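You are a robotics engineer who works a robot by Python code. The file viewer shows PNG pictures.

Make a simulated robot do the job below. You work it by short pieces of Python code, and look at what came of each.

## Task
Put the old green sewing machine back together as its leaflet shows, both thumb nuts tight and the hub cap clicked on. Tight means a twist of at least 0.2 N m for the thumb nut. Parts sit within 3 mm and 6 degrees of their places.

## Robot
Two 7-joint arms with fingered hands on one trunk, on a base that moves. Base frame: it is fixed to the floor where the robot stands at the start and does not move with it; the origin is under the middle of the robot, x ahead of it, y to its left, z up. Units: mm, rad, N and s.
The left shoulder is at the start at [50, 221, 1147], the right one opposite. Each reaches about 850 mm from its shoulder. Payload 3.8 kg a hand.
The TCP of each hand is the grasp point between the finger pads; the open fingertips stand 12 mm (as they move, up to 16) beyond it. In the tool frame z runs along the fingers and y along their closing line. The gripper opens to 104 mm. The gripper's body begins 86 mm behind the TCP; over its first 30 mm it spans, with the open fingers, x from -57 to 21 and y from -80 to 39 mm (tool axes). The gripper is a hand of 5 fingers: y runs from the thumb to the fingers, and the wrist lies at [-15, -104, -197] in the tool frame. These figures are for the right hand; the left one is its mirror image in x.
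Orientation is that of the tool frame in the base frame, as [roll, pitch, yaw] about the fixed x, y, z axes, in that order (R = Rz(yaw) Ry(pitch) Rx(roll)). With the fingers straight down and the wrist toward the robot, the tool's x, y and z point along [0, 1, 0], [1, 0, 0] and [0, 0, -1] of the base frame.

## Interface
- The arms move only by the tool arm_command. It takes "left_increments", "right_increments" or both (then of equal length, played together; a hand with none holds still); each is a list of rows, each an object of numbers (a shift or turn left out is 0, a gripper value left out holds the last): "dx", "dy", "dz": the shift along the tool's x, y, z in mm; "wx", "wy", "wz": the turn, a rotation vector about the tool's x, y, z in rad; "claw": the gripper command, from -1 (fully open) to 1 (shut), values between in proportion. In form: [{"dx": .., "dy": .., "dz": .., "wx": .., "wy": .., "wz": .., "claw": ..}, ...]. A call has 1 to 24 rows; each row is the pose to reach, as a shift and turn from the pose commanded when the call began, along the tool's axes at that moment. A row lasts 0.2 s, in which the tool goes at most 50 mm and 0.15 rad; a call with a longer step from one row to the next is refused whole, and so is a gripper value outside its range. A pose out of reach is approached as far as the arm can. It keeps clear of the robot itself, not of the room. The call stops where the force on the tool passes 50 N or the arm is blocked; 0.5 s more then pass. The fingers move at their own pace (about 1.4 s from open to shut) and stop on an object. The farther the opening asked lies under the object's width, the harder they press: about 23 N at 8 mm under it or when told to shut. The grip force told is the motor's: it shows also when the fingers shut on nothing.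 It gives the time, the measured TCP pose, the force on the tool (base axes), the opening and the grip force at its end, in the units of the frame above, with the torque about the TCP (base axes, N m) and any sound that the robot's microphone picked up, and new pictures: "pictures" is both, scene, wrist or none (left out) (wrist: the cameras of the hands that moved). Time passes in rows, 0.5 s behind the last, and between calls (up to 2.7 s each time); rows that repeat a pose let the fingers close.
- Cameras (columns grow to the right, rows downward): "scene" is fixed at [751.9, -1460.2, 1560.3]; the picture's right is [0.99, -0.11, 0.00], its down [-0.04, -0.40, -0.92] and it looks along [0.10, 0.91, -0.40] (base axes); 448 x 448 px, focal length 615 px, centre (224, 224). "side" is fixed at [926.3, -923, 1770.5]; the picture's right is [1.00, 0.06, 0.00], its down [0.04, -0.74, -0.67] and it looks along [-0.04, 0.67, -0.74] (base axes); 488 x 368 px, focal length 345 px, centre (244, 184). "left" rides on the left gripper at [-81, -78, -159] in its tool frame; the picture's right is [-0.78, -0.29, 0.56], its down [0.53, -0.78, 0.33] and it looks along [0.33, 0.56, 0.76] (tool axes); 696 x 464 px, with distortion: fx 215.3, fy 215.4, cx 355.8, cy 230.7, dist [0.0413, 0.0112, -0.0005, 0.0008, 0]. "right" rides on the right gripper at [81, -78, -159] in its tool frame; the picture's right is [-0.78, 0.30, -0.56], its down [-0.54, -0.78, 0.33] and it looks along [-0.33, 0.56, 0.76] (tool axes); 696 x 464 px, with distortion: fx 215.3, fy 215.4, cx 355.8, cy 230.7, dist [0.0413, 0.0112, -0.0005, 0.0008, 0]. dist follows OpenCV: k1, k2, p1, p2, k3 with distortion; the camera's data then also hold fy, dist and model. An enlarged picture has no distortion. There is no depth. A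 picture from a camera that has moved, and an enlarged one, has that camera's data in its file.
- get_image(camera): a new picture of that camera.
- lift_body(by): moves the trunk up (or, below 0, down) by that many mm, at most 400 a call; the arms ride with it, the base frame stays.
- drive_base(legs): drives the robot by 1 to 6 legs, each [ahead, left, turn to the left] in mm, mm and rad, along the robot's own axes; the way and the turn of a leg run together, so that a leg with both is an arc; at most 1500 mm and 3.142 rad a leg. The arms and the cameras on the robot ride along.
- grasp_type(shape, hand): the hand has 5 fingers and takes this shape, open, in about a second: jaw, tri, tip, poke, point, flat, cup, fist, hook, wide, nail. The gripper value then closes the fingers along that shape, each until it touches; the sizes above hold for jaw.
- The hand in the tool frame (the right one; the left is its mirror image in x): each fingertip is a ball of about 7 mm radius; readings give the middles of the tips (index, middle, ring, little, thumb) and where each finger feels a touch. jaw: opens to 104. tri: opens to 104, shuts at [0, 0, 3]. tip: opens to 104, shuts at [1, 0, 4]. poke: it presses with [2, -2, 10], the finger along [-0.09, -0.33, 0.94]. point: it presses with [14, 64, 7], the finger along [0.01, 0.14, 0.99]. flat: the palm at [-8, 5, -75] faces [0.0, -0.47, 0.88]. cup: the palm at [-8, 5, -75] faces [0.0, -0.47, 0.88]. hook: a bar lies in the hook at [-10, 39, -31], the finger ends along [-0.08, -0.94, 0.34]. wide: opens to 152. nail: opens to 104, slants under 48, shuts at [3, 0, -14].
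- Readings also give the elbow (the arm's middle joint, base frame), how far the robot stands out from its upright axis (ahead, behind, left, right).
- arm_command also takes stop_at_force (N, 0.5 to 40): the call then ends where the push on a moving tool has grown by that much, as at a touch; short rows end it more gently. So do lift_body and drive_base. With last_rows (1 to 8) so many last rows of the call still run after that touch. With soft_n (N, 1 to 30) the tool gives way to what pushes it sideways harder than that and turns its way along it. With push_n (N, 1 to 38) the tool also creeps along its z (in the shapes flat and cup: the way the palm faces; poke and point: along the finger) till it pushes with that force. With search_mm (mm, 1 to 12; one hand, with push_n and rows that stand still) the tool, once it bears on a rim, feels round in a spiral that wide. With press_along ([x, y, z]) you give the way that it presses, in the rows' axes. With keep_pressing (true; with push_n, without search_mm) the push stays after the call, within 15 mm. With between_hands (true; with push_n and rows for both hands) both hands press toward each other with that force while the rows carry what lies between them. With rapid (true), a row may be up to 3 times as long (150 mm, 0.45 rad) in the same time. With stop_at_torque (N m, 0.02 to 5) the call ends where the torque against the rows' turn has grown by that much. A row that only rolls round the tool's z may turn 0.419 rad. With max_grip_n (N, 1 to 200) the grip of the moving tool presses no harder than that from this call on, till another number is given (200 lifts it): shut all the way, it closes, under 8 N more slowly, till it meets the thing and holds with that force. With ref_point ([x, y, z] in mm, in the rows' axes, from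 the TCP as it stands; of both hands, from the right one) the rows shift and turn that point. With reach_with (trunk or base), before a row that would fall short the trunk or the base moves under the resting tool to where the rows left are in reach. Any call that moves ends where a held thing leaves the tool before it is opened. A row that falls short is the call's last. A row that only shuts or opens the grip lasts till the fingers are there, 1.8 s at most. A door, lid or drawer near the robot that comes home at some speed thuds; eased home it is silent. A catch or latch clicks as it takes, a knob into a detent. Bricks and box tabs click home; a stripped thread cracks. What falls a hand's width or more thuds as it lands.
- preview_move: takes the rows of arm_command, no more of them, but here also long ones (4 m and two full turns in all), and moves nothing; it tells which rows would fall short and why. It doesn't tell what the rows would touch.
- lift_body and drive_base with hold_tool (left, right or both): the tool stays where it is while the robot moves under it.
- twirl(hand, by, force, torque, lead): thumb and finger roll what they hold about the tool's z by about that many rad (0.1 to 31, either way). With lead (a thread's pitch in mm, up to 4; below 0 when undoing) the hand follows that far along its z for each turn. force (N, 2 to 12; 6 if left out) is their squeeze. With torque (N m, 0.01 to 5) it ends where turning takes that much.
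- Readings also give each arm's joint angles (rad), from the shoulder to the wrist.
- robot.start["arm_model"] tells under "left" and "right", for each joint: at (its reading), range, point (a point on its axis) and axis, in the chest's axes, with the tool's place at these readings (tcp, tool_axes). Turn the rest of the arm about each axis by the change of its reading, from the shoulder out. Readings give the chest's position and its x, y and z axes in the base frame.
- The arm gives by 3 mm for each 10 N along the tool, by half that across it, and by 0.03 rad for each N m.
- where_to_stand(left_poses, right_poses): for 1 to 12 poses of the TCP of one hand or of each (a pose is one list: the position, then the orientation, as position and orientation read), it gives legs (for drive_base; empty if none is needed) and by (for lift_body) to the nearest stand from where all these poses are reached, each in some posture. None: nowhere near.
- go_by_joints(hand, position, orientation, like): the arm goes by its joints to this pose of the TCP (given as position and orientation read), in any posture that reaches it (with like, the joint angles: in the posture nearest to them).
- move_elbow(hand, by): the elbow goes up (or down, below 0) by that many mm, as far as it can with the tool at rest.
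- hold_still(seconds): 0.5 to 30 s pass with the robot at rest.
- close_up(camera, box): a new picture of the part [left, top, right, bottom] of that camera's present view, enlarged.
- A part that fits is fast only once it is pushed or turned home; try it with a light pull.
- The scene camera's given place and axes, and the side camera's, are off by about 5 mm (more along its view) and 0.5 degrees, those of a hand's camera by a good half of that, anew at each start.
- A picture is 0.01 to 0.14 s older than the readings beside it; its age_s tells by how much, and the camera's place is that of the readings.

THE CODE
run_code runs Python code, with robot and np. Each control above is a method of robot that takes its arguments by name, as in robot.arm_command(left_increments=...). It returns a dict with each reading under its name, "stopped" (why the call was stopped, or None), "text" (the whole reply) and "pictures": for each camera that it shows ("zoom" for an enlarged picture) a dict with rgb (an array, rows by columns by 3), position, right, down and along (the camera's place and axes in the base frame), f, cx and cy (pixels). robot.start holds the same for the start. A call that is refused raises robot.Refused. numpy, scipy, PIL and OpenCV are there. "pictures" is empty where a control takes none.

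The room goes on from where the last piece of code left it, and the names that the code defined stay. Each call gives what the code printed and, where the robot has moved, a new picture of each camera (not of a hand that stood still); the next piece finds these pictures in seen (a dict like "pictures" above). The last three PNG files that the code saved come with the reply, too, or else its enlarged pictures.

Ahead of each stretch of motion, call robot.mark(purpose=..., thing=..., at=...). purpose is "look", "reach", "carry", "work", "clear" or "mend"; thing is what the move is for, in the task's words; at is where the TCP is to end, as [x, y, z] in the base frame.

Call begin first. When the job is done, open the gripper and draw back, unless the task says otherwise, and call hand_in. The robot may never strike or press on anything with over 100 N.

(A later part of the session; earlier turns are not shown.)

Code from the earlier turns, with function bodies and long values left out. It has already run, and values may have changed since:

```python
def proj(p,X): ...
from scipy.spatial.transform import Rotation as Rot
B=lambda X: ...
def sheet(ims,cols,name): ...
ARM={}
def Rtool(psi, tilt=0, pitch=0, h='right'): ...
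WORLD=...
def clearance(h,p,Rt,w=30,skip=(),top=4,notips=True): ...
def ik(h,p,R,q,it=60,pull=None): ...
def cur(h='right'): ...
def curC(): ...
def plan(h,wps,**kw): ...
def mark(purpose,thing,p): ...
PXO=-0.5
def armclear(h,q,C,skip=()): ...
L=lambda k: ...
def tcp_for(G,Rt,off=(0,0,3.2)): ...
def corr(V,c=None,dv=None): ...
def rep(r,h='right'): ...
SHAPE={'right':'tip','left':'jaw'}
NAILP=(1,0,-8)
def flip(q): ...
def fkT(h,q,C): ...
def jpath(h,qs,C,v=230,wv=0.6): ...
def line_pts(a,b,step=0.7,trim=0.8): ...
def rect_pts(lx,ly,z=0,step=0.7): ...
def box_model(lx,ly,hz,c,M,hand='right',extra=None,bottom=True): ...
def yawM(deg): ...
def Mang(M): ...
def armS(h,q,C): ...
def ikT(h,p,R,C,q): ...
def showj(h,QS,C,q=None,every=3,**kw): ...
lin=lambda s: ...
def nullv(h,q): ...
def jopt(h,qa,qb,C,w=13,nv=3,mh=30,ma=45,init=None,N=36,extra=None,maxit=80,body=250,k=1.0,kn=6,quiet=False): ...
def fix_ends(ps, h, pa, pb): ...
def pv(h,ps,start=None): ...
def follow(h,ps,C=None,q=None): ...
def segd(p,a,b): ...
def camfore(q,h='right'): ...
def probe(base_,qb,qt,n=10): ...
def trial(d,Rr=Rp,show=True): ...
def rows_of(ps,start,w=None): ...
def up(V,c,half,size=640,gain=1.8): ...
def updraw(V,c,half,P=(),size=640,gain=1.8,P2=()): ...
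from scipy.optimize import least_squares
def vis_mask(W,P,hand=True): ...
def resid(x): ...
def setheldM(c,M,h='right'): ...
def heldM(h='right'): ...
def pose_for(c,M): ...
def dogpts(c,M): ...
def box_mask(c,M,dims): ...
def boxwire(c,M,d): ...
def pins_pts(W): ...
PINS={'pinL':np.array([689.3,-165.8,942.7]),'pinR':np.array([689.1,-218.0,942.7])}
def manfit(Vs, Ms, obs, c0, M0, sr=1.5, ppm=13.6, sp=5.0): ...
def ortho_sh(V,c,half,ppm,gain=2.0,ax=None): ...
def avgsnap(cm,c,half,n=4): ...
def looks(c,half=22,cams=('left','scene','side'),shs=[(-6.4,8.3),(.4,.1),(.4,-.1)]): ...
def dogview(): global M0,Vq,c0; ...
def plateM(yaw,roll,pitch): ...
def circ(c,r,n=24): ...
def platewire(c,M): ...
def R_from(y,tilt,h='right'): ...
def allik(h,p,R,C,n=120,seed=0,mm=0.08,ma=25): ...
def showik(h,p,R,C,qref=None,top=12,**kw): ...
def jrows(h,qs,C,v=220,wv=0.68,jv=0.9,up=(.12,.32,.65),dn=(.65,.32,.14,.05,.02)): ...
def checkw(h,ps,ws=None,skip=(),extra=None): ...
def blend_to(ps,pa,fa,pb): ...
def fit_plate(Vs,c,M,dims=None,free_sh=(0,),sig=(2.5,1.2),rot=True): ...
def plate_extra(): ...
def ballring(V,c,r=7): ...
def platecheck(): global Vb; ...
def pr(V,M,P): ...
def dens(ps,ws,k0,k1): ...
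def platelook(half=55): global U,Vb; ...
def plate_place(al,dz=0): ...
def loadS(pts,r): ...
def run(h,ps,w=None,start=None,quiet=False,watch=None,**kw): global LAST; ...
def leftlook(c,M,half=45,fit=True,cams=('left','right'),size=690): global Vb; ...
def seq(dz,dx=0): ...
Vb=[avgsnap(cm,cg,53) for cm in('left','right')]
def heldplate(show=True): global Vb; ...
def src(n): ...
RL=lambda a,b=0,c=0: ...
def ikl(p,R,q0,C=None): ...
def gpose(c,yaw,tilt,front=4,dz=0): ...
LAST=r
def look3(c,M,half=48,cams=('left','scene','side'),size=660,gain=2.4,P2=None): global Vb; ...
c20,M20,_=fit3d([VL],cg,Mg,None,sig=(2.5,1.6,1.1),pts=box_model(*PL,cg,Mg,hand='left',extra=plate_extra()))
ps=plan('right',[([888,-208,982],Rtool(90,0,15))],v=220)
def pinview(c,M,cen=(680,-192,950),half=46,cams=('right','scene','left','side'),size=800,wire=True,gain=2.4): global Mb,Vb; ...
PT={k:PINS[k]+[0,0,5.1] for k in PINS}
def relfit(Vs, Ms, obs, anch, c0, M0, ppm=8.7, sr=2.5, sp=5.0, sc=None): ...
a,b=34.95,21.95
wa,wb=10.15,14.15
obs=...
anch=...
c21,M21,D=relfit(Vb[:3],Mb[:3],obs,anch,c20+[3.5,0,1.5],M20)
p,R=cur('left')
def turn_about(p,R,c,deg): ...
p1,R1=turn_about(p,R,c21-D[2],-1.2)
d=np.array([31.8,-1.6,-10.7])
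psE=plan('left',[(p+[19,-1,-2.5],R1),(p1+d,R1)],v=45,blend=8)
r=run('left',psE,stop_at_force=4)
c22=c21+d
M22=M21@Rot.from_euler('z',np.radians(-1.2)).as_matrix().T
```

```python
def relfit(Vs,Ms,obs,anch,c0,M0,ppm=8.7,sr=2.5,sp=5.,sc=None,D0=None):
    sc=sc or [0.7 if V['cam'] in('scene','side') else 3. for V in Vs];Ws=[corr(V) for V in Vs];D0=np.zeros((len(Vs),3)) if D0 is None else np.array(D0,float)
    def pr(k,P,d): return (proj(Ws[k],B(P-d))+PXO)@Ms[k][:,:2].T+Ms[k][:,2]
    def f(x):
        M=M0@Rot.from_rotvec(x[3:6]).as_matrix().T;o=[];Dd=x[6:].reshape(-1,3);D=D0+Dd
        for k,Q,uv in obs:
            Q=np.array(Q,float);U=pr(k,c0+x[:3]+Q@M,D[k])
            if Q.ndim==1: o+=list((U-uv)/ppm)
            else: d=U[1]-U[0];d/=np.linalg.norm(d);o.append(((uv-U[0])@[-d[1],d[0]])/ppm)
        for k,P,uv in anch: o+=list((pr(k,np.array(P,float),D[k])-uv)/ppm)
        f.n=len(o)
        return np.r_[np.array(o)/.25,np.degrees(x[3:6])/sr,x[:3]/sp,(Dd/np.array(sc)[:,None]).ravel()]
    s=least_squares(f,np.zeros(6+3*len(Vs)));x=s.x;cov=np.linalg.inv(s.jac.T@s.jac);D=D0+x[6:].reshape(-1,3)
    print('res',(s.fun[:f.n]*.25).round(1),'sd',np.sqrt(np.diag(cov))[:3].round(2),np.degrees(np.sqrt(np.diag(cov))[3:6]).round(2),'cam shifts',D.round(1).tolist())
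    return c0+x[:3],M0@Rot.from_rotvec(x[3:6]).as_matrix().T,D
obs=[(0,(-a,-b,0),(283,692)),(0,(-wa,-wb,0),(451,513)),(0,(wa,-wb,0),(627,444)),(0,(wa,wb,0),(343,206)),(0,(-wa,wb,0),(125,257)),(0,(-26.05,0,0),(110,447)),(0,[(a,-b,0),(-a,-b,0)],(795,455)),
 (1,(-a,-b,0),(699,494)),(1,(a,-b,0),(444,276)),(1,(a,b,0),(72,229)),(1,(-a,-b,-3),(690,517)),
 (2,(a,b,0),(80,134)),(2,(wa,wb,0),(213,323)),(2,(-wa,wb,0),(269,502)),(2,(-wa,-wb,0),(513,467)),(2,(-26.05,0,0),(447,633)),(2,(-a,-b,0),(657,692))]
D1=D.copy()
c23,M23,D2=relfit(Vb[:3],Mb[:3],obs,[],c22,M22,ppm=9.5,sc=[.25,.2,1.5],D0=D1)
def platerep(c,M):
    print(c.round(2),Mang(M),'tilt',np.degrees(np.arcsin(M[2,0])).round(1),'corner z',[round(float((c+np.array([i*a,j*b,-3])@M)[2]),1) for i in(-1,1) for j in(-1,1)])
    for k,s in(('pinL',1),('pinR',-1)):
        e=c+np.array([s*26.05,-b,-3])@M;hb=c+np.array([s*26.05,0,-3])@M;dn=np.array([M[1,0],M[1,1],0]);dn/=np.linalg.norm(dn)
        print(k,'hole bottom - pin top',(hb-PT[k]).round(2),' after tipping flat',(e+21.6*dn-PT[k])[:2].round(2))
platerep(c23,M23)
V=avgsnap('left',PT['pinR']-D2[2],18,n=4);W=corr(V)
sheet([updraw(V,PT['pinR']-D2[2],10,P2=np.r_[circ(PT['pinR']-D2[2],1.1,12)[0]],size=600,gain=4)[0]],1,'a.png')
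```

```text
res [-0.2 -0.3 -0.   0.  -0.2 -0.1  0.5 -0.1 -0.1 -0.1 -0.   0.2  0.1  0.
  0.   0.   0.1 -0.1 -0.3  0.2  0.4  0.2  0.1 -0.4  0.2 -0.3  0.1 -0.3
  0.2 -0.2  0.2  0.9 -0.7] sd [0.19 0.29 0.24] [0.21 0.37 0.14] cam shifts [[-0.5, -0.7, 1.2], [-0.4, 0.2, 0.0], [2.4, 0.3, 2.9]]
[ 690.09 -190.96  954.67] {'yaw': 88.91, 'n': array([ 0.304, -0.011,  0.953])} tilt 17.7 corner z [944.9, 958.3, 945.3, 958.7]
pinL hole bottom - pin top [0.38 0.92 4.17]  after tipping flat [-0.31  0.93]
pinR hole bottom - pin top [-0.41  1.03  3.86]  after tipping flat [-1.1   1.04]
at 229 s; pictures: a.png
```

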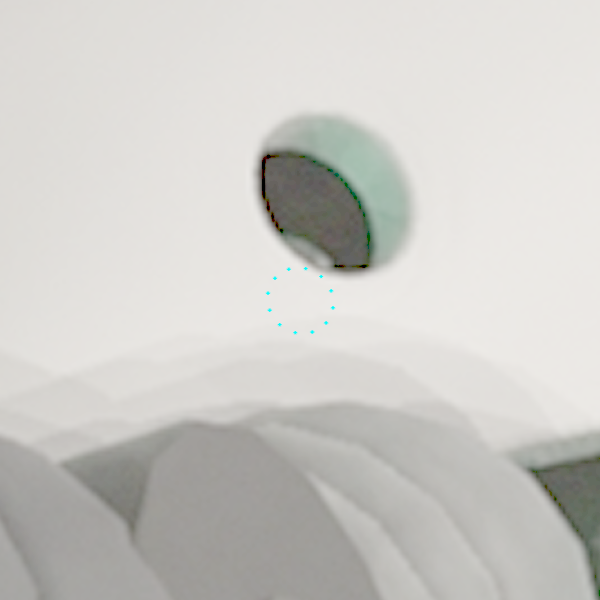

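```python
im,Mt=updraw(V,PT['pinR']-D2[2],10,size=600,gain=4)
def tile_pr(V,M,P): return (proj(corr(V),B(P))+PXO)@M[:,:2].T+M[:,2]
def tile_bp(V,M,uv,z,x0):
    s=least_squares(lambda x:tile_pr(V,M,np.array([x[0],x[1],z]))-uv,np.array(x0[:2],float));return np.array([*s.x,z])
Pp=tile_bp(V,Mt,np.array([297,270.]),PT['pinR'][2]-D2[2][2],PT['pinR']);uv=tile_pr(Vb[2],Mb[2],Pp);print(Pp+D2[2],uv)
obs2=obs[:-1]
c23,M23,D2=relfit(Vb[:3],Mb[:3],obs2,[(2,PT['pinR'],uv)]*2,c22,M22,ppm=9.5,sc=[.3,.25,1.5],D0=D1)
platerep(c23,M23)
```

```text
[ 689.36440745 -217.02676175  947.8       ] [435.49148464 658.68667619]
res [-0.1 -0.3  0.   0.  -0.1 -0.1  0.3 -0.  -0.2 -0.  -0.1  0.3  0.1  0.2
 -0.1 -0.   0.1 -0.2 -0.1  0.4  0.3  0.2 -0.1 -0.3 -0.  -0.1 -0.1 -0.1
 -0.1  0.1 -0.1  0.1  0.2  0.1  0.2] sd [0.15 0.21 0.27] [0.21 0.37 0.14] cam shifts [[-0.7, -1.1, 1.0], [-0.3, 0.1, -0.0], [2.2, -0.4, 2.6]]
[ 690.06 -191.66  954.81] {'yaw': 89.06, 'n': array([ 0.297, -0.009,  0.955])} tilt 17.3 corner z [945.3, 958.3, 945.6, 958.6]
pinL hole bottom - pin top [0.29 0.21 4.26]  after tipping flat [-0.35  0.22]
pinR hole bottom - pin top [-0.36  0.32  4.02]  after tipping flat [-1.    0.33]
at 229 s; pictures: none, as the robot has not moved
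```

```python
p,R=cur('left')
p1,R1=turn_about(p,R,c23-D2[2],0.7)
ps=[(p1+[0.5,-0.3,-z],R1) for z in(1.2,2.4,3.2,3.8,3.8)]
mark('carry','needle plate',ps[-1][0])
r=run('left',ps,stop_at_force=2.5)
c24=c23+[0.5,-0.3,-3];M24=M23@Rot.from_euler('z',np.radians(0.7)).as_matrix().T
pinview(c24,M24,cen=(692,-192,950),half=42,cams=('right','scene','left'),wire=False)
Vh=avgsnap('left',PT['pinR']-D2[2],18,n=4);imh,Mt=updraw(Vh,PT['pinR']-D2[2],10,size=800,gain=4)
sheet([updraw(V,(692,-192,950),42,size=800,gain=2.4)[0] for V in Vb]+[imh],2,'a.png')
```

```text
t=229.9 stop=None left p=[ 681.33 -191.96  952.42] ang=(89.64, -37.93, -0.37) F=[-0.6  0.1  1.8] M=[ 0.09 -0.   -0.01] open=64.3 grip=10.1 elbow=[ 300.  -84. 1062.] q=[0.239, -0.021, -1.129, 1.665, -0.695, -1.735, 2.351]
   tips [-1.0, 39.3, 3.6] [-1.1, -40.2, 3.0] {'left_touch': [[0.6, 35.8, 4.8], None, None, None, [-0.5, -35.6, 4.2]], "left joints allow a turn about the tool's z of": [6.283, -0.524]}
   lag [ 1.2 -1.3  1.3]
at 230 s; pictures: scene, left, side, a.png
```

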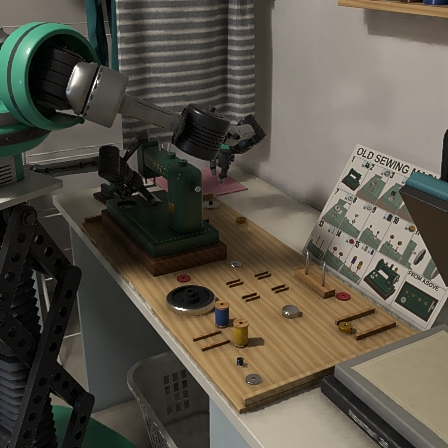

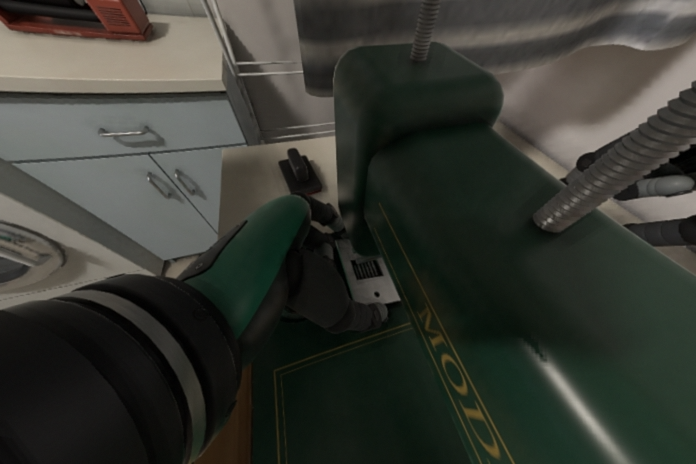

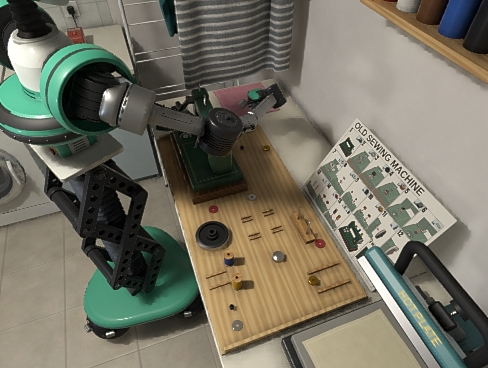

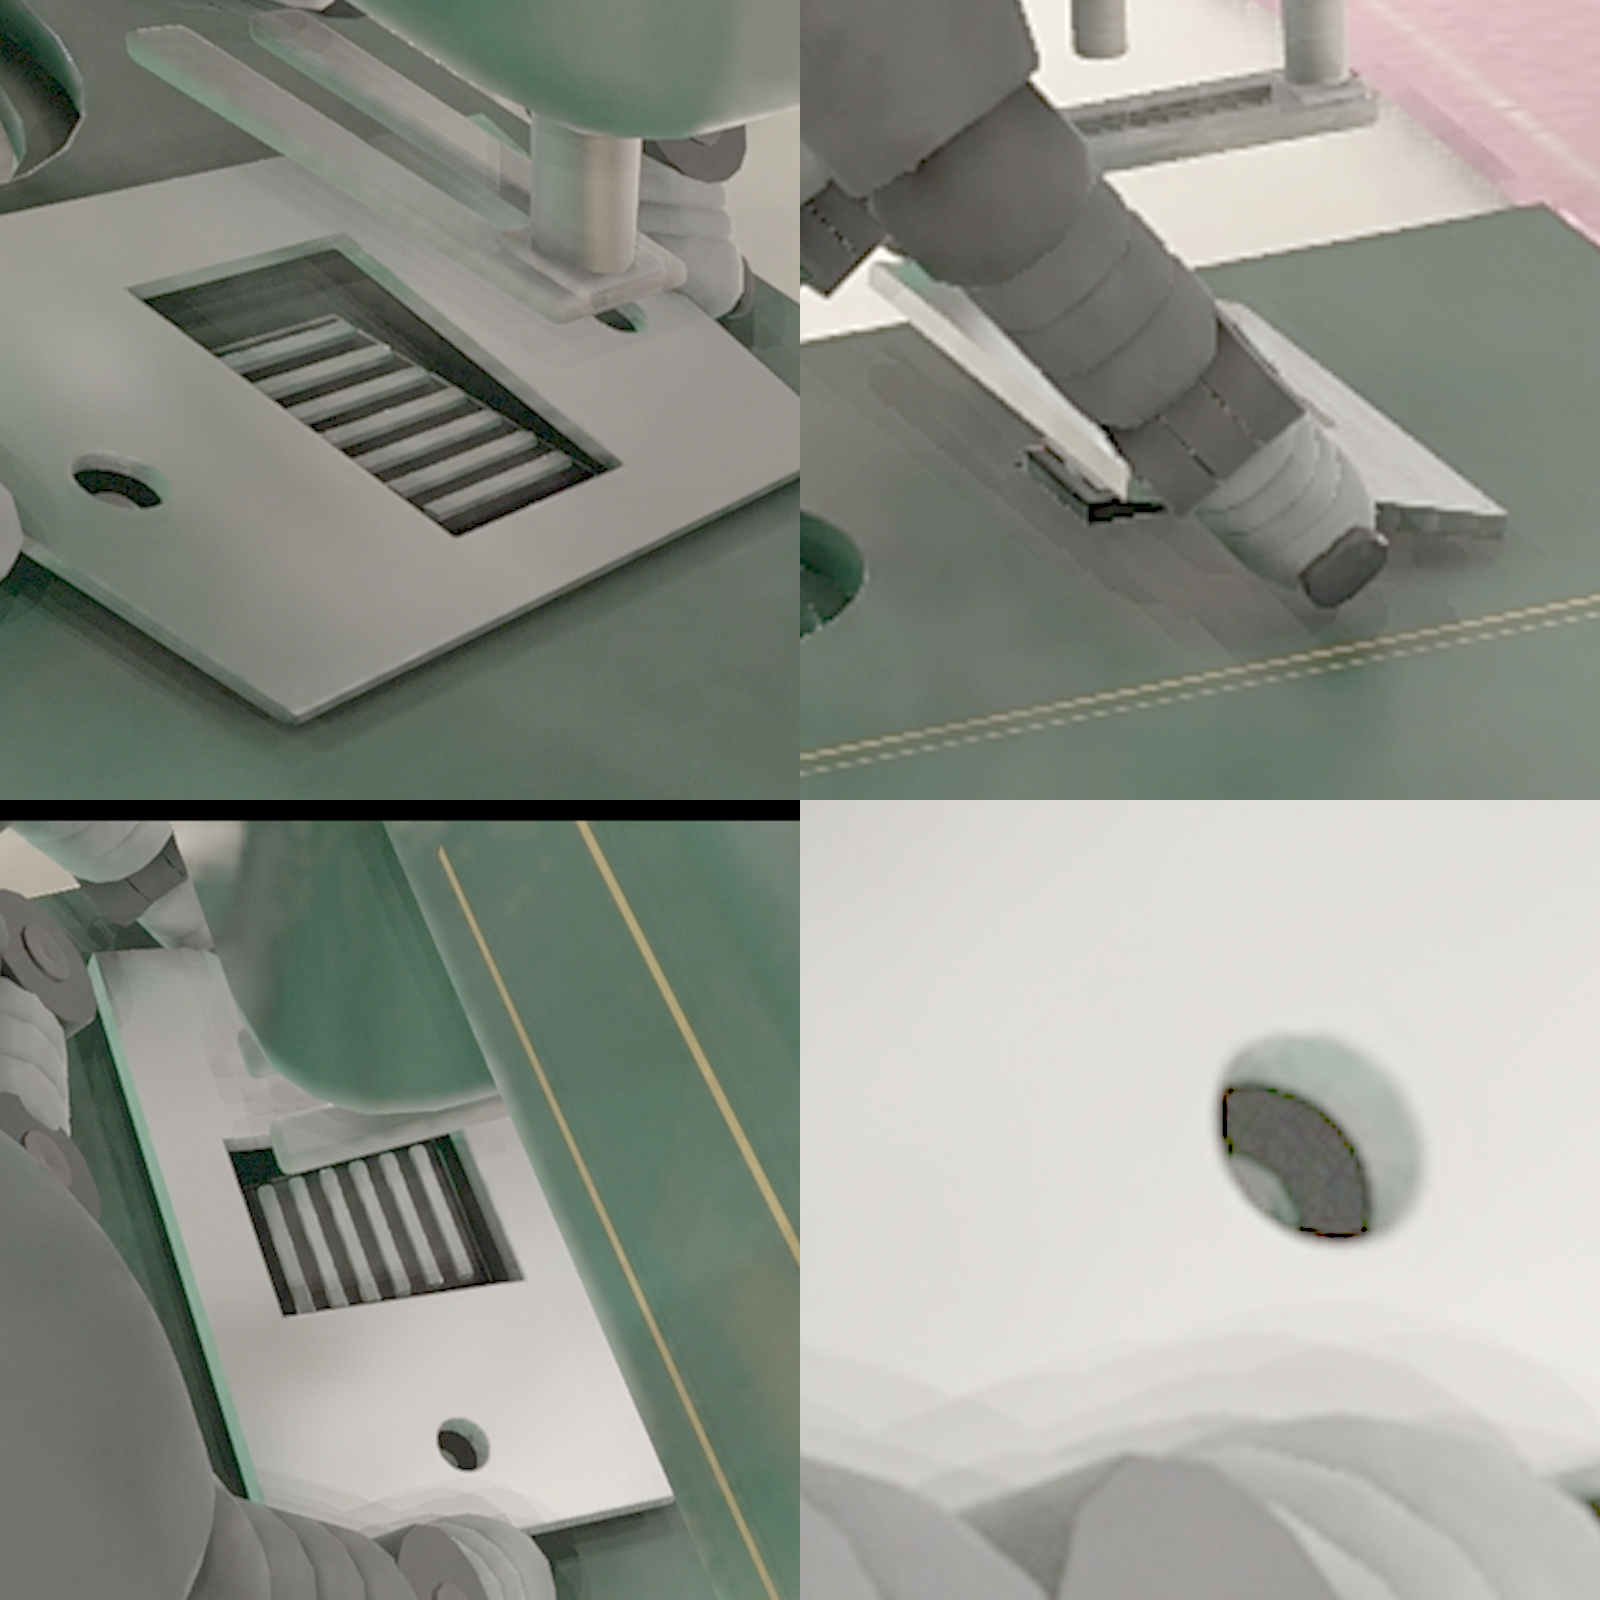

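```python
Pp=tile_bp(Vh,Mt,np.array([443,412.]),PT['pinR'][2]-D2[2][2],PT['pinR']);uv=tile_pr(Vb[2],Mb[2],Pp)
obs=[(0,(-a,-b,0),(297,717)),(0,(-wa,-wb,0),(457,537)),(0,(wa,-wb,0),(621,465)),(0,(wa,wb,0),(344,235)),(0,(-wa,wb,0),(127,287)),(0,(-26.05,0,0),(122,482)),
 (1,(-a,-b,0),(706,515)),(1,(a,-b,0),(428,301)),(1,(a,b,0),(73,263)),(1,(-a,-b,-3),(700,539)),
 (2,(a,b,0),(93,154)),(2,(wa,wb,0),(224,339)),(2,(-wa,wb,0),(283,518)),(2,(-wa,-wb,0),(525,479)),(2,(-26.05,0,0),(463,644))]
c25,M25,D3=relfit(Vb[:3],Mb[:3],obs,[(2,PT['pinR'],uv)]*2+[(0,PT['pinR'],(105,500))],c24,M24,ppm=9.5,sc=[.3,.25,1.5],D0=D2)
platerep(c25,M25)
```

```text
res [ 0.2 -0.2 -0.1  0.1  0.3 -0.1 -0.2 -0.2 -0.1  0.2 -0.1 -0.   0.1 -0.1
  1.   0.3 -0.7 -0.3  0.   0.2 -0.   0.1 -0.1  0.2 -0.  -0.2 -0.1 -0.1
  0.  -0.1  0.1  0.   0.1  0.   0.1  0.2] sd [0.12 0.16 0.21] [0.22 0.37 0.14] cam shifts [[-0.5, -1.0, 1.0], [0.1, -0.1, -0.2], [1.4, 0.4, 1.9]]
[ 690.45 -191.78  951.6 ] {'yaw': 90.35, 'n': array([0.295, 0.004, 0.956])} tilt 17.1 corner z [942.3, 955.3, 942.2, 955.1]
pinL hole bottom - pin top [0.11 0.06 0.89]  after tipping flat [-0.52  0.06]
pinR hole bottom - pin top [0.62 0.16 0.98]  after tipping flat [-0.    0.16]
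at 230 s; pictures: none, as the robot has not moved
```

```python
p,R=cur('left')
mark('clear','needle plate',p)
r=run('left',[(p,R)]*2,w=79)
pinview(c24,M24,cen=(692,-192,948),half=46,cams=('right','scene','left'),wire=False)
```

```text
t=231.6 stop=None left p=[ 680.65 -193.06  952.84] ang=(89.72, -37.85, -0.32) F=[-0.4  0.7  2.9] M=[0.1  0.01 0.02] open=70.4 grip=6.4 elbow=[ 300.  -84. 1062.] q=[0.239, -0.021, -1.129, 1.667, -0.695, -1.735, 2.349]
   tips [-0.6, 38.1, 4.9] [-0.9, -36.6, 3.6] {'left_mean force': [-0.36, -0.05, 1.64], 'left_touch': [[3.8, 38.4, 11.1], None, None, None, [4.0, -35.0, 9.8]], "left joints allow a turn about the tool's z of": [6.283, -0.524]}
   lag [ 2.1 -0.1  0.5]
at 232 s; pictures: scene, left, side, a.png
```

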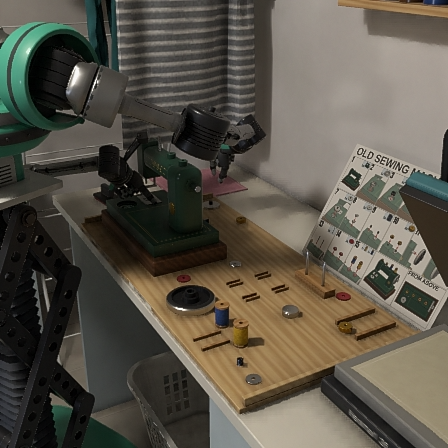

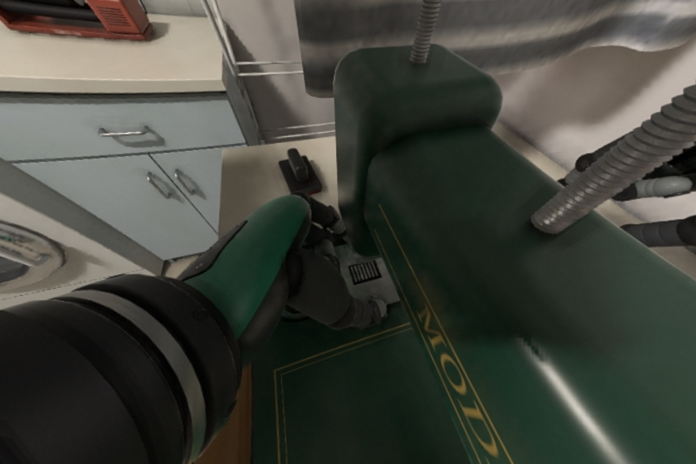

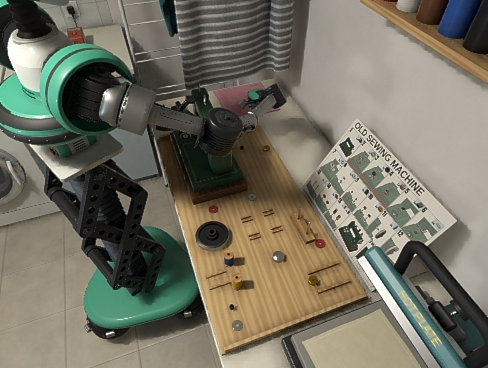

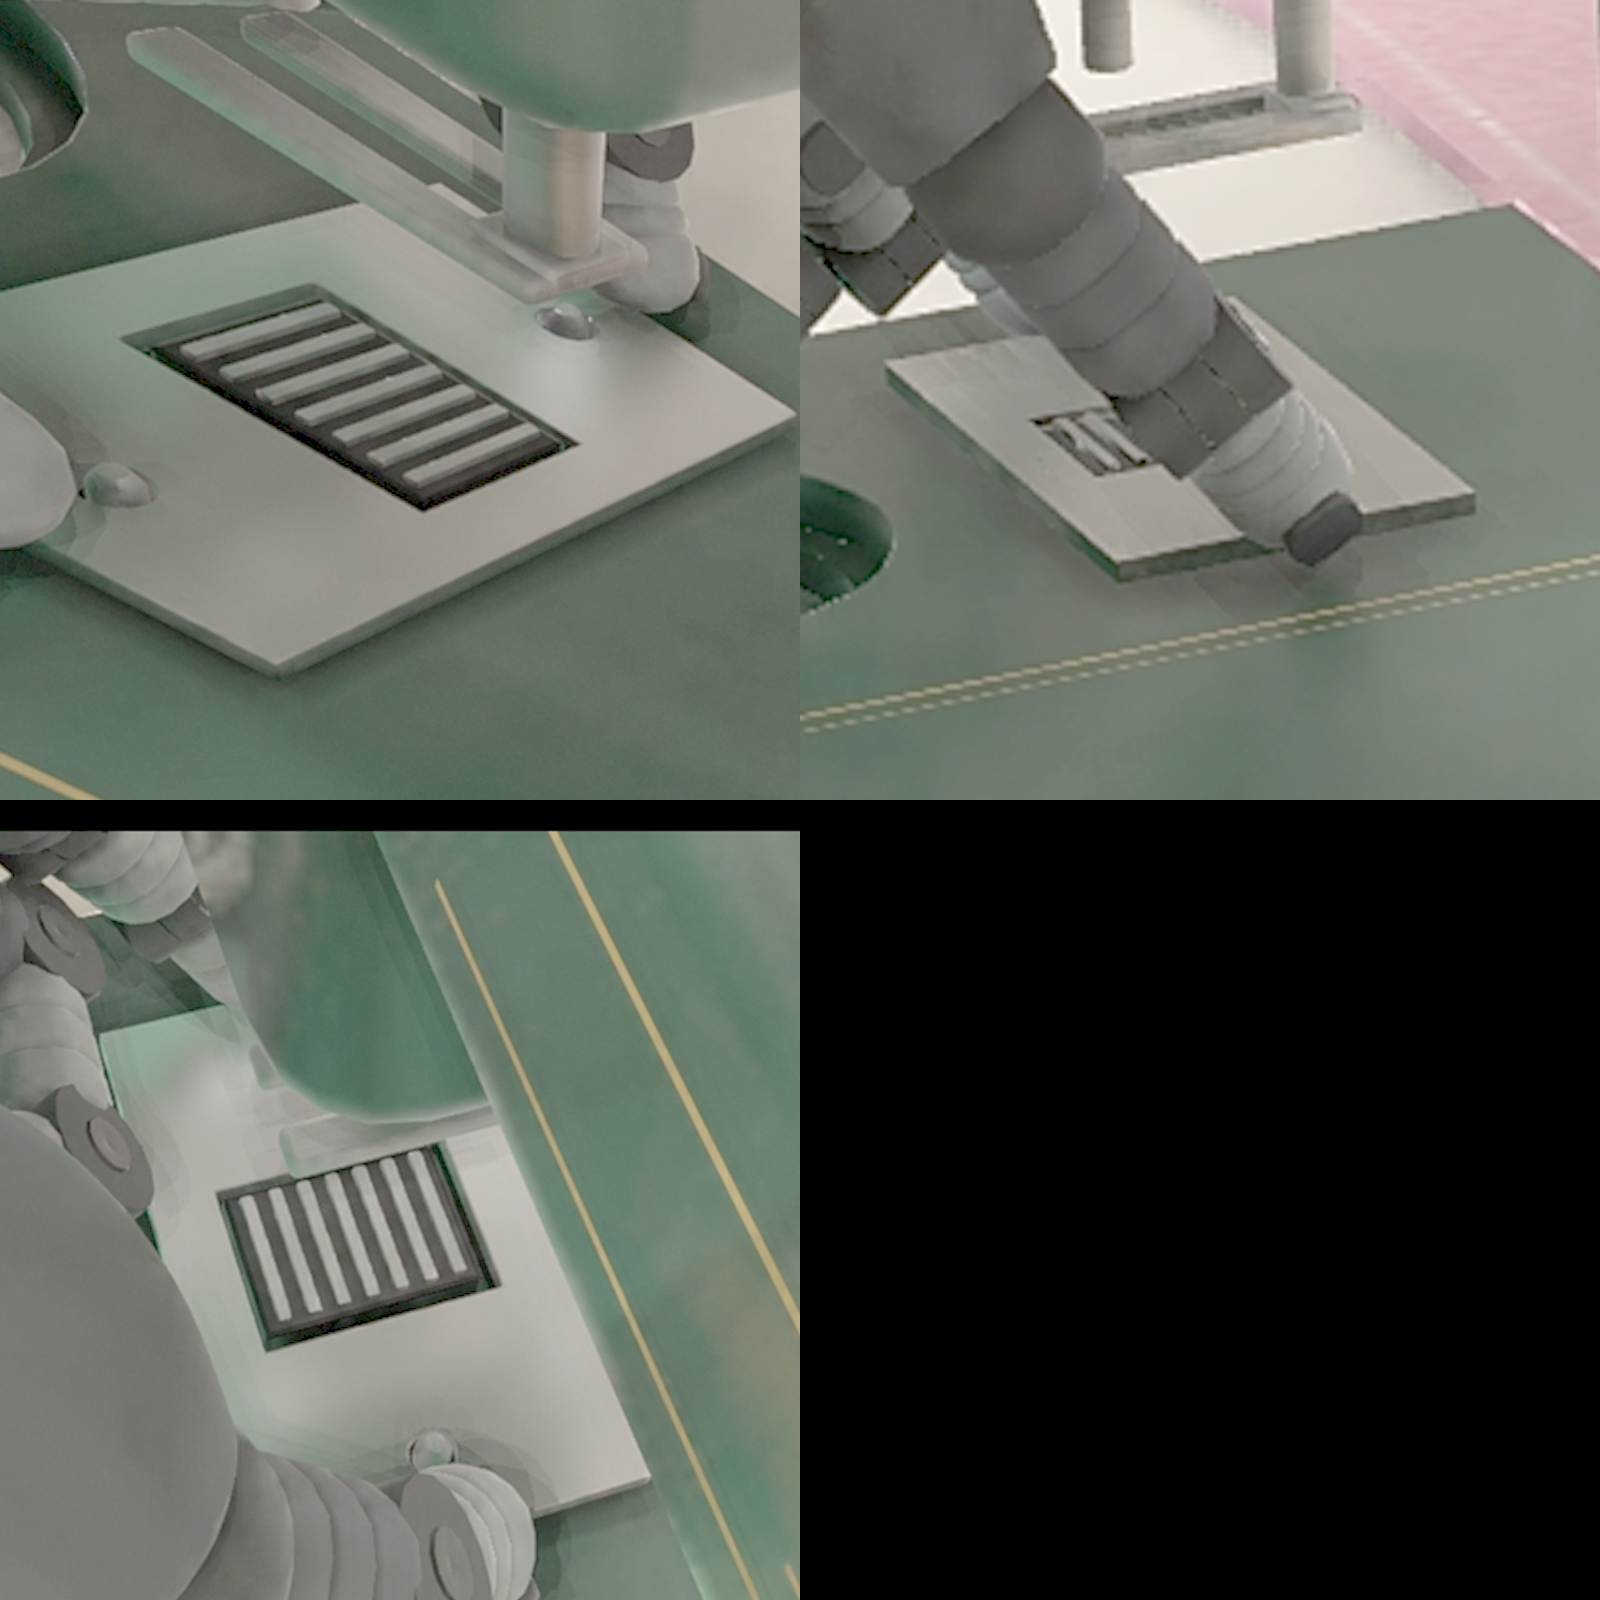

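```python
p,R=cur('left')
WORLD['plate']=([667,-227,942.7],[711.5,-157,945.7],0)
for end in (([590,-50,1010],RL(50,-30)),([585,-40,1000],RL(45,-30)),([580,-20,990],RL(35,-25))):
    psF=plan('left',[(p+[-1,0,6],R),(p+[-45,4,22],R),end],v=190,blend=25)
    checkw('left',psF,[80]*len(psF))
    pe,Re=end;print((np.array(pe)+Re@[-81,-78,-159]).round(),(np.array(pe)+Re@[15,-104,-197]).round())
SHAPE['right']='nail'
for psi,tl in((20,0),(0,0),(-15,0),(0,-10),(20,-15),(40,0)):
    Rr=Rtool(psi,tl);pr_=tcp_for(L('well')+[0,0,1.5],Rr,NAILP) if False else L('well')+[0,0,1.5]-Rr@np.array(NAILP)
    print(psi,tl,clearance('right',pr_,Rr,24,top=2),clearance('right',pr_+[0,0,60],Rr,10,top=1),(pr_+Rr@[81,-78,-159]).round(),(pr_+Rr@[-15,-104,-197]).round())
SHAPE['right']='tip'
```

```text
13 rows; hand [6, 11, 26, 39, 49, 52, 51, 49, 50, 52, 54, 54, 54] ('tips/plate', 6.8) arm (95, 'arm') ikerr 0.0 margin 0.11 end [ 0.18  0.93 -0.84  2.41  0.04 -1.25  1.81]
  steps 26 0.109 every row is in reach
[ 533. -104. 1188.] [ 438.  -58. 1173.]
14 rows; hand [6, 11, 26, 37, 44, 48, 52, 53, 53, 57, 61, 62, 62, 63] ('tips/plate', 6.8) arm (95, 'arm') ikerr 0.0 margin 0.13 end [ 0.2   1.04 -0.86  2.39  0.11 -1.09  1.79]
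  steps 26 0.106 every row is in reach
[ 523.  -89. 1178.] [ 433.  -35. 1163.]
15 rows; hand [6, 11, 26, 37, 42, 43, 45, 50, 52, 56, 64, 66, 67, 67, 67] ('tips/plate', 6.8) arm (95, 'arm') ikerr 0.0 margin 0.16 end [ 0.27  1.14 -0.87  2.34  0.29 -0.95  1.58]
  steps 26 0.116 every row is in reach
[ 520.  -70. 1168.] [ 439.   -0. 1162.]
20 0 [('ring/head', -1.6), ('middle/head', 0.2)] [('index/head', -5.6)] [ 524. -143. 1095.] [ 532. -242. 1133.]
0 0 [('index/foot', -6.1), ('index/needle', -0.6)] [('index/head', -9.5)] [ 547. -112. 1095.] [ 521. -208. 1133.]
-15 0 [('index/foot', -5.3), ('index/needle', 0.6)] [('index/head', -8.7)] [ 570.  -94. 1095.] [ 520. -180. 1133.]
0 -10 [('index/foot', -6.2), ('index/needle', -0.8)] [('index/head', -9.5)] [ 547. -139. 1107.] [ 521. -240. 1128.]
20 -15 [('middle/head', -6.2), ('index/foot', -3.1)] [('index/head', -8.3)] [ 538. -183. 1111.] [ 549. -288. 1123.]
40 0 [('palm/head', -12.2), ('little/head', -11.0)] [('palm/head', -12.2)] [ 514. -181. 1095.] [ 555. -271. 1133.]
at 232 s; pictures: scene, side
```

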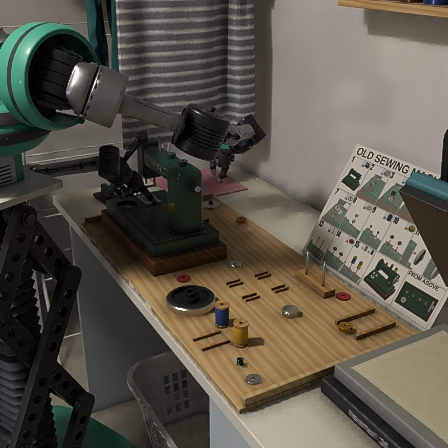

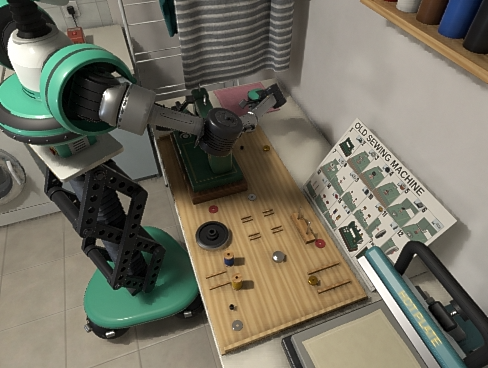

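```python
SHAPE['right']='nail'
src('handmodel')
res=[]
for psi in(-45,-30,-15,0,15,30,45,60,75,90):
  for tl in(-25,-12,0,12):
    for pit in(0,8,16):
        Rr=Rtool(psi,tl,pit);pr_=L('well')+[0,0,3]-Rr@np.array(NAILP)
        c=min([clearance('right',pr_+[0,0,dz],Rr,w,top=1,skip=('plate',))[0] for dz,w in((0,22),(15,22),(0,8))],key=lambda x:x[1])
        res.append((c[1],psi,tl,pit,c[0]))
for x in sorted(res,reverse=True)[:40]: print(x)
SHAPE['right']='tip'
```

```text
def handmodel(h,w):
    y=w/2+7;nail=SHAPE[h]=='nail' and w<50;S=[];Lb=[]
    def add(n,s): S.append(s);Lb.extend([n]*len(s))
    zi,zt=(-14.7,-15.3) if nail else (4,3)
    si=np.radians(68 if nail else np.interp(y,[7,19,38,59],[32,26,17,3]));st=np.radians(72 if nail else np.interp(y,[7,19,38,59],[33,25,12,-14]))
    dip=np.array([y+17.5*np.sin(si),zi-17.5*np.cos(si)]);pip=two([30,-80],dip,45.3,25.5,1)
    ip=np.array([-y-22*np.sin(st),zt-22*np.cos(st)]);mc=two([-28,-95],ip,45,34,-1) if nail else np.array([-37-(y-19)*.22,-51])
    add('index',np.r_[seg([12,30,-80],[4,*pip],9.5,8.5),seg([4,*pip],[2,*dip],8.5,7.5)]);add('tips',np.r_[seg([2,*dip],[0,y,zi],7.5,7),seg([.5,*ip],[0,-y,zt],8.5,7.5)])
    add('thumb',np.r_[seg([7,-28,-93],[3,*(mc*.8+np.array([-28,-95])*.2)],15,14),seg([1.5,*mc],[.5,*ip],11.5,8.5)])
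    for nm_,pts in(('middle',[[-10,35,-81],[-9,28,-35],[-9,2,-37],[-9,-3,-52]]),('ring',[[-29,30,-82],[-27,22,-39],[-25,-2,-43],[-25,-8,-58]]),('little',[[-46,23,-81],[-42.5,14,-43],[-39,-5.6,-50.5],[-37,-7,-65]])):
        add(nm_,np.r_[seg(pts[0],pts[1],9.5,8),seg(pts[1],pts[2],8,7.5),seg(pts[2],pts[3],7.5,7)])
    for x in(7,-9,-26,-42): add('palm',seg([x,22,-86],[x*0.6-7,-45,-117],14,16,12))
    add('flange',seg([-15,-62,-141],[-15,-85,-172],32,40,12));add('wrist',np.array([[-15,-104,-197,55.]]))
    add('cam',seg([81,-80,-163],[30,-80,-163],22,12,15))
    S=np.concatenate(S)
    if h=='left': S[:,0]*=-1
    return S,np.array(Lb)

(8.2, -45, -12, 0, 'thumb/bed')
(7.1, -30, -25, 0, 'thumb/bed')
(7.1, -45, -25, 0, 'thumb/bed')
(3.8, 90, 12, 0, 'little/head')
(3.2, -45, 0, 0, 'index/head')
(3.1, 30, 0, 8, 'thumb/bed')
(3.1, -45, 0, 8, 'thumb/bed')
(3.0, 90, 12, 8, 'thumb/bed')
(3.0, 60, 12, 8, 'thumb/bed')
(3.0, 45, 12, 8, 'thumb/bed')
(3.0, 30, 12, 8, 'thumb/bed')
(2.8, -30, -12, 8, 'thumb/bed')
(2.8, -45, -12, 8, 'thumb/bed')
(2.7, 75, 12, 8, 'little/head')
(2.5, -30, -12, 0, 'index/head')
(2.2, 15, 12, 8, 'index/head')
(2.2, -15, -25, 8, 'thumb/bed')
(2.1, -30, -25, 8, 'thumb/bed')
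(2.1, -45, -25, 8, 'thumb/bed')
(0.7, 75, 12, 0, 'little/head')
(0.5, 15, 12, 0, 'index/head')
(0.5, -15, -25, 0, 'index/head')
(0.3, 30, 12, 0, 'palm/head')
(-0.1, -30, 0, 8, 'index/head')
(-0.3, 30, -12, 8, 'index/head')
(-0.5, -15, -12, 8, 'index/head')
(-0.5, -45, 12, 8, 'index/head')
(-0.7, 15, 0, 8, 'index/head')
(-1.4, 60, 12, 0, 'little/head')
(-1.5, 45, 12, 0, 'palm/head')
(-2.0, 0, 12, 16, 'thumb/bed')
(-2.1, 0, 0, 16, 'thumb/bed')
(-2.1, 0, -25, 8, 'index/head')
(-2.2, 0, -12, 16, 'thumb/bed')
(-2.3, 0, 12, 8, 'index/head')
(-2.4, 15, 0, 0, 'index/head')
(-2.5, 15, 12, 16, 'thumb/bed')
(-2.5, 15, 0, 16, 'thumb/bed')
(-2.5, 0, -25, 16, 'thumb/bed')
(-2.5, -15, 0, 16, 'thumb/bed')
at 232 s; pictures: none, as the robot has not moved
```

```python
SHAPE['right']='nail';Cc=curC();limR=ARM['right']['lim'];qr=np.array(LAST['right_joint angles'])
def ikr(p,R,q0,C=None):
    C=Cc if C is None else C
    return ik('right',C[1].T@(np.array(p,float)-C[0]),C[1].T@R,np.array(q0,float))
ck=np.array([892,-163.2,880.2])
for tl in(15,20,25,30):
  for psi in(45,60,75,90,105):
        Rr=Rtool(psi,tl,0);pr_=L('well')+[0,0,1.5]-Rr@np.array(NAILP)
        c=min([clearance('right',pr_+[0,0,dz],Rr,w,top=1,skip=('plate',))[0] for dz,w in((0,22),(15,22),(0,8),(60,8),(120,8))],key=lambda x:x[1])
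        pk=ck-Rr@np.array(NAILP);c2=clearance('right',pk,Rr,22,top=1)
        q1,ok1=ikr(pk,Rr,qr);q2,ok2=ikr(pr_,Rr,[0.3,0.6,-1.2,2.0,-0.8,1.2,2.5])
        print(tl,psi,c,c2,'pick',ok1,q1.round(2),armclear('right',q1,Cc,()),'place',ok2,q2.round(2))
SHAPE['right']='tip';print(limR.T)
```

```text
15 45 ('palm/head', 1.7) [('index/ledgeL', 10.3)] pick False [ 0.56  0.18 -0.48  1.09 -2.86  0.88  3.  ] (-55, 'arm') place False [ 1.74  0.53 -2.57  1.7  -0.91  0.01  3.  ]
15 60 ('little/head', 2.4) [('cam/head', 3.3)] pick True [ 0.62  0.33 -0.75  1.14 -2.68  0.8   2.99] (-45, 'arm') place False [-0.1   0.4  -0.48  2.18 -2.86  1.21  3.  ]
15 75 ('little/head', 2.9) [('index/ledgeL', 5.8)] pick True [ 1.14  0.51 -1.71  1.08 -1.92  0.4   2.94] (22, 'pillar') place False [ 0.    0.52 -0.65  2.18 -2.86  1.16  3.  ]
15 90 ('little/head', 5.4) [('index/ledgeL', 6.0)] pick True [ 1.04  0.49 -1.49  0.96 -1.49  0.53  2.16] (19, 'pillar') place True [ 0.24  0.74 -0.9   2.17 -2.68  1.01  3.  ]
15 105 ('index/bed', 6.6) [('index/ledgeL', 7.6)] pick True [ 1.    0.4  -1.32  0.75 -1.3   0.75  1.63] (16, 'pillar') place True [ 0.62  0.89 -1.24  2.12 -2.37  0.8   2.84]
20 45 ('index/bed', 6.1) [('wrist/head', 3.4)] pick False [ 0.59  0.21 -0.54  1.07 -2.86  0.87  3.  ] (-50, 'arm') place False [ 1.76  0.5  -2.57  1.66 -0.94  0.07  3.  ]
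20 60 ('index/bed', 6.1) [('cam/head', -3.0)] pick True [ 0.56  0.27 -0.67  1.17 -2.86  0.82  2.98] (-51, 'arm') place False [-0.06  0.45 -0.51  2.18 -2.86  1.21  3.  ]
20 75 ('index/bed', 6.1) [('cam/head', 2.7)] pick True [ 0.96  0.52 -1.41  1.14 -2.27  0.52  2.99] (-5, 'pillar') place False [ 0.04  0.57 -0.68  2.19 -2.86  1.14  3.  ]
20 90 ('index/bed', 6.1) [('index/ledgeL', 5.4)] pick True [ 1.06  0.53 -1.56  1.05 -1.64  0.43  2.31] (15, 'pillar') place True [ 0.19  0.72 -0.89  2.2  -2.82  1.01  2.99]
20 105 ('index/bed', 6.1) [('index/ledgeL', 7.4)] pick True [ 0.98  0.47 -1.34  0.88 -1.35  0.64  1.67] (10, 'pillar') place True [ 0.57  0.9  -1.23  2.15 -2.52  0.79  2.89]
25 45 ('index/bed', 5.6) [('wrist/head', -7.8)] pick False [ 0.62  0.23 -0.61  1.05 -2.86  0.86  3.  ] (-45, 'arm') place False [ 1.79  0.46 -2.57  1.63 -0.96  0.13  3.  ]
25 60 ('index/bed', 5.6) [('cam/head', 0.7)] pick False [ 0.59  0.31 -0.75  1.17 -2.86  0.8   3.  ] (-51, 'arm') place False [-0.02  0.5  -0.54  2.19 -2.86  1.22  3.  ]
25 75 ('index/bed', 5.6) [('cam/foot', 1.7)] pick True [ 0.83  0.51 -1.22  1.19 -2.52  0.58  3.  ] (-26, 'pillar') place False [ 0.08  0.61 -0.72  2.19 -2.86  1.13  3.  ]
25 90 ('index/bed', 5.6) [('index/ledgeL', 4.7)] pick True [ 1.08  0.55 -1.63  1.12 -1.87  0.34  2.53] (11, 'pillar') place False [ 0.21  0.74 -0.93  2.2  -2.86  0.99  3.  ]
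25 105 ('index/bed', 5.6) [('index/ledgeL', 7.0)] pick True [ 0.96  0.52 -1.36  0.98 -1.41  0.54  1.7 ] (4, 'pillar') place True [ 0.51  0.9  -1.22  2.18 -2.68  0.78  2.93]
30 45 ('index/bed', 5.0) [('wrist/head', -18.6)] pick False [ 0.66  0.24 -0.68  1.03 -2.86  0.86  3.  ] (-40, 'pillar') place False [ 1.81  0.41 -2.57  1.59 -0.98  0.21  3.  ]
30 60 ('index/bed', 5.0) [('wrist/head', -9.8)] pick False [ 0.63  0.33 -0.81  1.16 -2.86  0.78  3.  ] (-49, 'arm') place False [ 0.03  0.54 -0.58  2.19 -2.86  1.23  3.  ]
30 75 ('index/bed', 5.0) [('cam/foot', -6.7)] pick True [ 0.71  0.47 -1.06  1.23 -2.73  0.62  2.99] (-42, 'pillar') place False [ 0.13  0.65 -0.76  2.2  -2.86  1.12  3.  ]
30 90 ('index/bed', 5.0) [('index/ledgeL', 3.9)] pick True [ 1.03  0.57 -1.59  1.18 -2.21  0.32  2.77] (-2, 'pillar') place False [ 0.27  0.78 -0.97  2.21 -2.86  0.97  3.  ]
30 105 ('index/bed', 5.0) [('index/ledgeL', 6.7)] pick True [ 0.94  0.55 -1.39  1.06 -1.48  0.43  1.74] (-2, 'pillar') place True [ 0.45  0.9  -1.21  2.21 -2.84  0.77  2.96]
[[-1.15192 -0.40143 -2.56563  0.03491 -2.86234 -2.00713 -3.00197]
 [ 2.96706  2.56563  2.56563  2.51327  2.86234  2.00713  3.00197]]
at 232 s; pictures: none, as the robot has not moved
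```

```python
SHAPE['right']='nail'
for tl in(0,-6,-10,-14):
  for psi in(-35,-45,-55):
        Rr=Rtool(psi,tl,0);pr_=L('well')+[0,0,1.5]-Rr@np.array(NAILP)
        cs=[clearance('right',pr_+[dx,0,dz],Rr,w,top=1,skip=('plate','bed'))[0] for dx,dz,w in((0,0,20),(0,15,20),(0,12,8),(-10,60,8),(-10,120,8))]
        q2,ok2=ikr(pr_,Rr,[0.9,0.6,-1.3,1.9,-0.3,1.0,0.3])
        print(tl,psi,cs,'place',ok2,q2.round(2))
  for psi in(50,60,70,80,90):
        Rr=Rtool(psi,tl,0);pk=ck-Rr@np.array(NAILP);c2=clearance('right',pk,Rr,22,top=2,skip=('board',));q1,ok1=ikr(pk,Rr,qr)
        print('    pick',psi,c2,ok1,q1.round(2),armclear('right',q1,Cc,()))
SHAPE['right']='tip'
```

```text
0 -35 [('index/head', 3.7), ('index/head', -0.7), ('index/head', 2.7), ('index/head', 8.0), ('index/head', 8.0)] place True [ 1.46  0.19 -2.09  1.85 -2.06  1.71 -0.3 ]
0 -45 [('index/head', 6.2), ('index/head', 3.6), ('index/head', 5.8), ('index/head', 14.3), ('index/head', 14.3)] place True [ 1.45  0.16 -2.07  1.78 -1.96  1.73 -0.19]
0 -55 [('cam/towel', 1.7), ('cam/towel', 1.7), ('cam/towel', 1.7), ('cam/towel', 11.7), ('cam/towel', 11.7)] place True [ 1.43  0.14 -2.04  1.7  -1.86  1.75 -0.09]
    pick 50 [('index/ledgeL', 11.9), ('tips/ledgeL', 13.1)] True [ 0.59  0.24 -0.51  1.06 -2.58  0.87  2.97] (-49, 'pillar')
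    pick 60 [('index/ledgeL', 9.4), ('tips/ledgeL', 10.1)] True [ 1.07  0.49 -1.54  0.98 -1.75  0.51  3.  ] (22, 'pillar')
    pick 70 [('index/ledgeL', 7.8), ('tips/ledgeL', 8.0)] True [ 1.08  0.45 -1.53  0.87 -1.44  0.56  2.56] (27, 'pillar')
    pick 80 [('index/ledgeL', 6.7), ('tips/ledgeL', 6.7)] True [ 1.05  0.39 -1.42  0.72 -1.3   0.7   2.19] (24, 'pillar')
    pick 90 [('index/ledgeL', 6.4), ('tips/ledgeL', 6.4)] True [ 1.06  0.26 -1.33  0.47 -1.21  0.87  1.85] (23, 'boss2')
-6 -35 [('index/head', 6.9), ('index/head', 2.1), ('index/head', 5.1), ('index/head', 10.3), ('index/head', 10.3)] place True [ 1.46  0.21 -2.11  1.91 -2.15  1.69 -0.2 ]
-6 -45 [('index/head', 10.8), ('index/head', 8.0), ('index/head', 9.8), ('index/head', 17.2), ('index/head', 17.2)] place True [ 1.45  0.17 -2.09  1.84 -2.04  1.72 -0.09]
-6 -55 [('index/head', 15.6), ('index/head', 15.0), ('index/head', 15.4), ('index/head', 24.8), ('index/arm', 24.2)] place True [ 1.44  0.14 -2.07  1.77 -1.93  1.74  0.02]
    pick 50 [('index/ledgeL', 13.0), ('tips/ledgeL', 14.0)] True [ 0.69  0.34 -0.71  0.99 -2.29  0.8   2.99] (-36, 'pillar')
    pick 60 [('index/ledgeL', 10.1), ('tips/ledgeL', 10.7)] True [ 1.09  0.47 -1.56  0.88 -1.43  0.52  2.77] (27, 'pillar')
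    pick 70 [('index/ledgeL', 8.3), ('tips/ledgeL', 8.4)] True [ 1.05  0.4  -1.44  0.72 -1.29  0.67  2.38] (24, 'pillar')
    pick 80 [('index/ledgeL', 7.0), ('tips/ledgeL', 7.0)] True [ 1.06  0.27 -1.35  0.46 -1.19  0.85  2.03] (23, 'boss2')
    pick 90 [('index/ledgeL', 6.5), ('tips/ledgeL', 6.5)] False [ 1.05  0.29 -1.33  0.51 -1.18  0.95  1.9 ] (23, 'boss2')
-10 -35 [('index/head', 9.0), ('index/head', 4.5), ('index/head', 7.0), ('index/head', 11.9), ('index/head', 11.9)] place True [ 1.46  0.22 -2.13  1.95 -2.22  1.69 -0.13]
-10 -45 [('index/head', 13.9), ('index/head', 11.2), ('index/head', 12.6), ('index/head', 19.2), ('index/head', 19.2)] place True [ 1.46  0.17 -2.12  1.88 -2.09  1.71 -0.01]
-10 -55 [('index/head', 19.7), ('index/head', 18.5), ('index/head', 19.1), ('index/head', 27.2), ('index/arm', 25.9)] place True [ 1.46  0.13 -2.11  1.8  -1.97  1.72  0.1 ]
    pick 50 [('index/ledgeL', 13.6), ('tips/ledgeL', 14.5)] True [ 1.28  0.46 -2.    0.94 -1.15  0.32  3.  ] (46, 'pillar')
    pick 60 [('index/ledgeL', 10.5), ('tips/ledgeL', 11.1)] True [ 1.06  0.44 -1.49  0.8  -1.32  0.59  2.64] (24, 'pillar')
    pick 70 [('index/ledgeL', 8.5), ('tips/ledgeL', 8.6)] True [ 1.05  0.34 -1.38  0.59 -1.2   0.76  2.28] (22, 'pillar')
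    pick 80 [('index/ledgeL', 7.1), ('tips/ledgeL', 7.1)] False [ 1.1   0.08 -1.26  0.09 -1.12  0.99  1.85] (25, 'pillar')
    pick 90 [('index/ledgeL', 6.4), ('tips/ledgeL', 6.4)] False [ 1.05  0.26 -1.3   0.43 -1.17  1.03  1.89] (22, 'boss2')
-14 -35 [('index/head', 11.6), ('index/head', 7.3), ('index/head', 9.3), ('index/head', 13.6), ('index/head', 13.6)] place True [ 1.46  0.22 -2.16  1.98 -2.28  1.68 -0.06]
-14 -45 [('index/head', 17.3), ('index/head', 14.4), ('index/head', 15.6), ('index/head', 21.2), ('index/arm', 20.9)] place True [ 1.47  0.17 -2.15  1.91 -2.14  1.7   0.07]
-14 -55 [('index/head', 23.7), ('index/head', 21.8), ('index/head', 22.4), ('index/head', 29.3), ('index/arm', 27.6)] place True [ 1.47  0.12 -2.14  1.83 -2.01  1.71  0.18]
    pick 50 [('index/ledgeL', 14.2), ('tips/ledgeL', 15.0)] True [ 1.07  0.48 -1.56  0.88 -1.37  0.49  2.92] (24, 'pillar')
    pick 60 [('index/ledgeL', 10.8), ('tips/ledgeL', 11.5)] True [ 1.04  0.4  -1.42  0.7  -1.22  0.66  2.52] (20, 'pillar')
    pick 70 [('index/ledgeL', 8.6), ('tips/ledgeL', 8.9)] True [ 1.06  0.23 -1.32  0.36 -1.12  0.87  2.15] (20, 'boss2')
    pick 80 [('index/ledgeL', 7.2), ('tips/ledgeL', 7.2)] False [ 1.04  0.26 -1.28  0.43 -1.16  0.97  2.04] (18, 'boss2')
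    pick 90 [('index/ledgeL', 6.4), ('tips/ledgeL', 6.4)] False [ 1.05  0.26 -1.3   0.43 -1.13  1.09  1.91] (22, 'boss2')
at 232 s; pictures: none, as the robot has not moved
```

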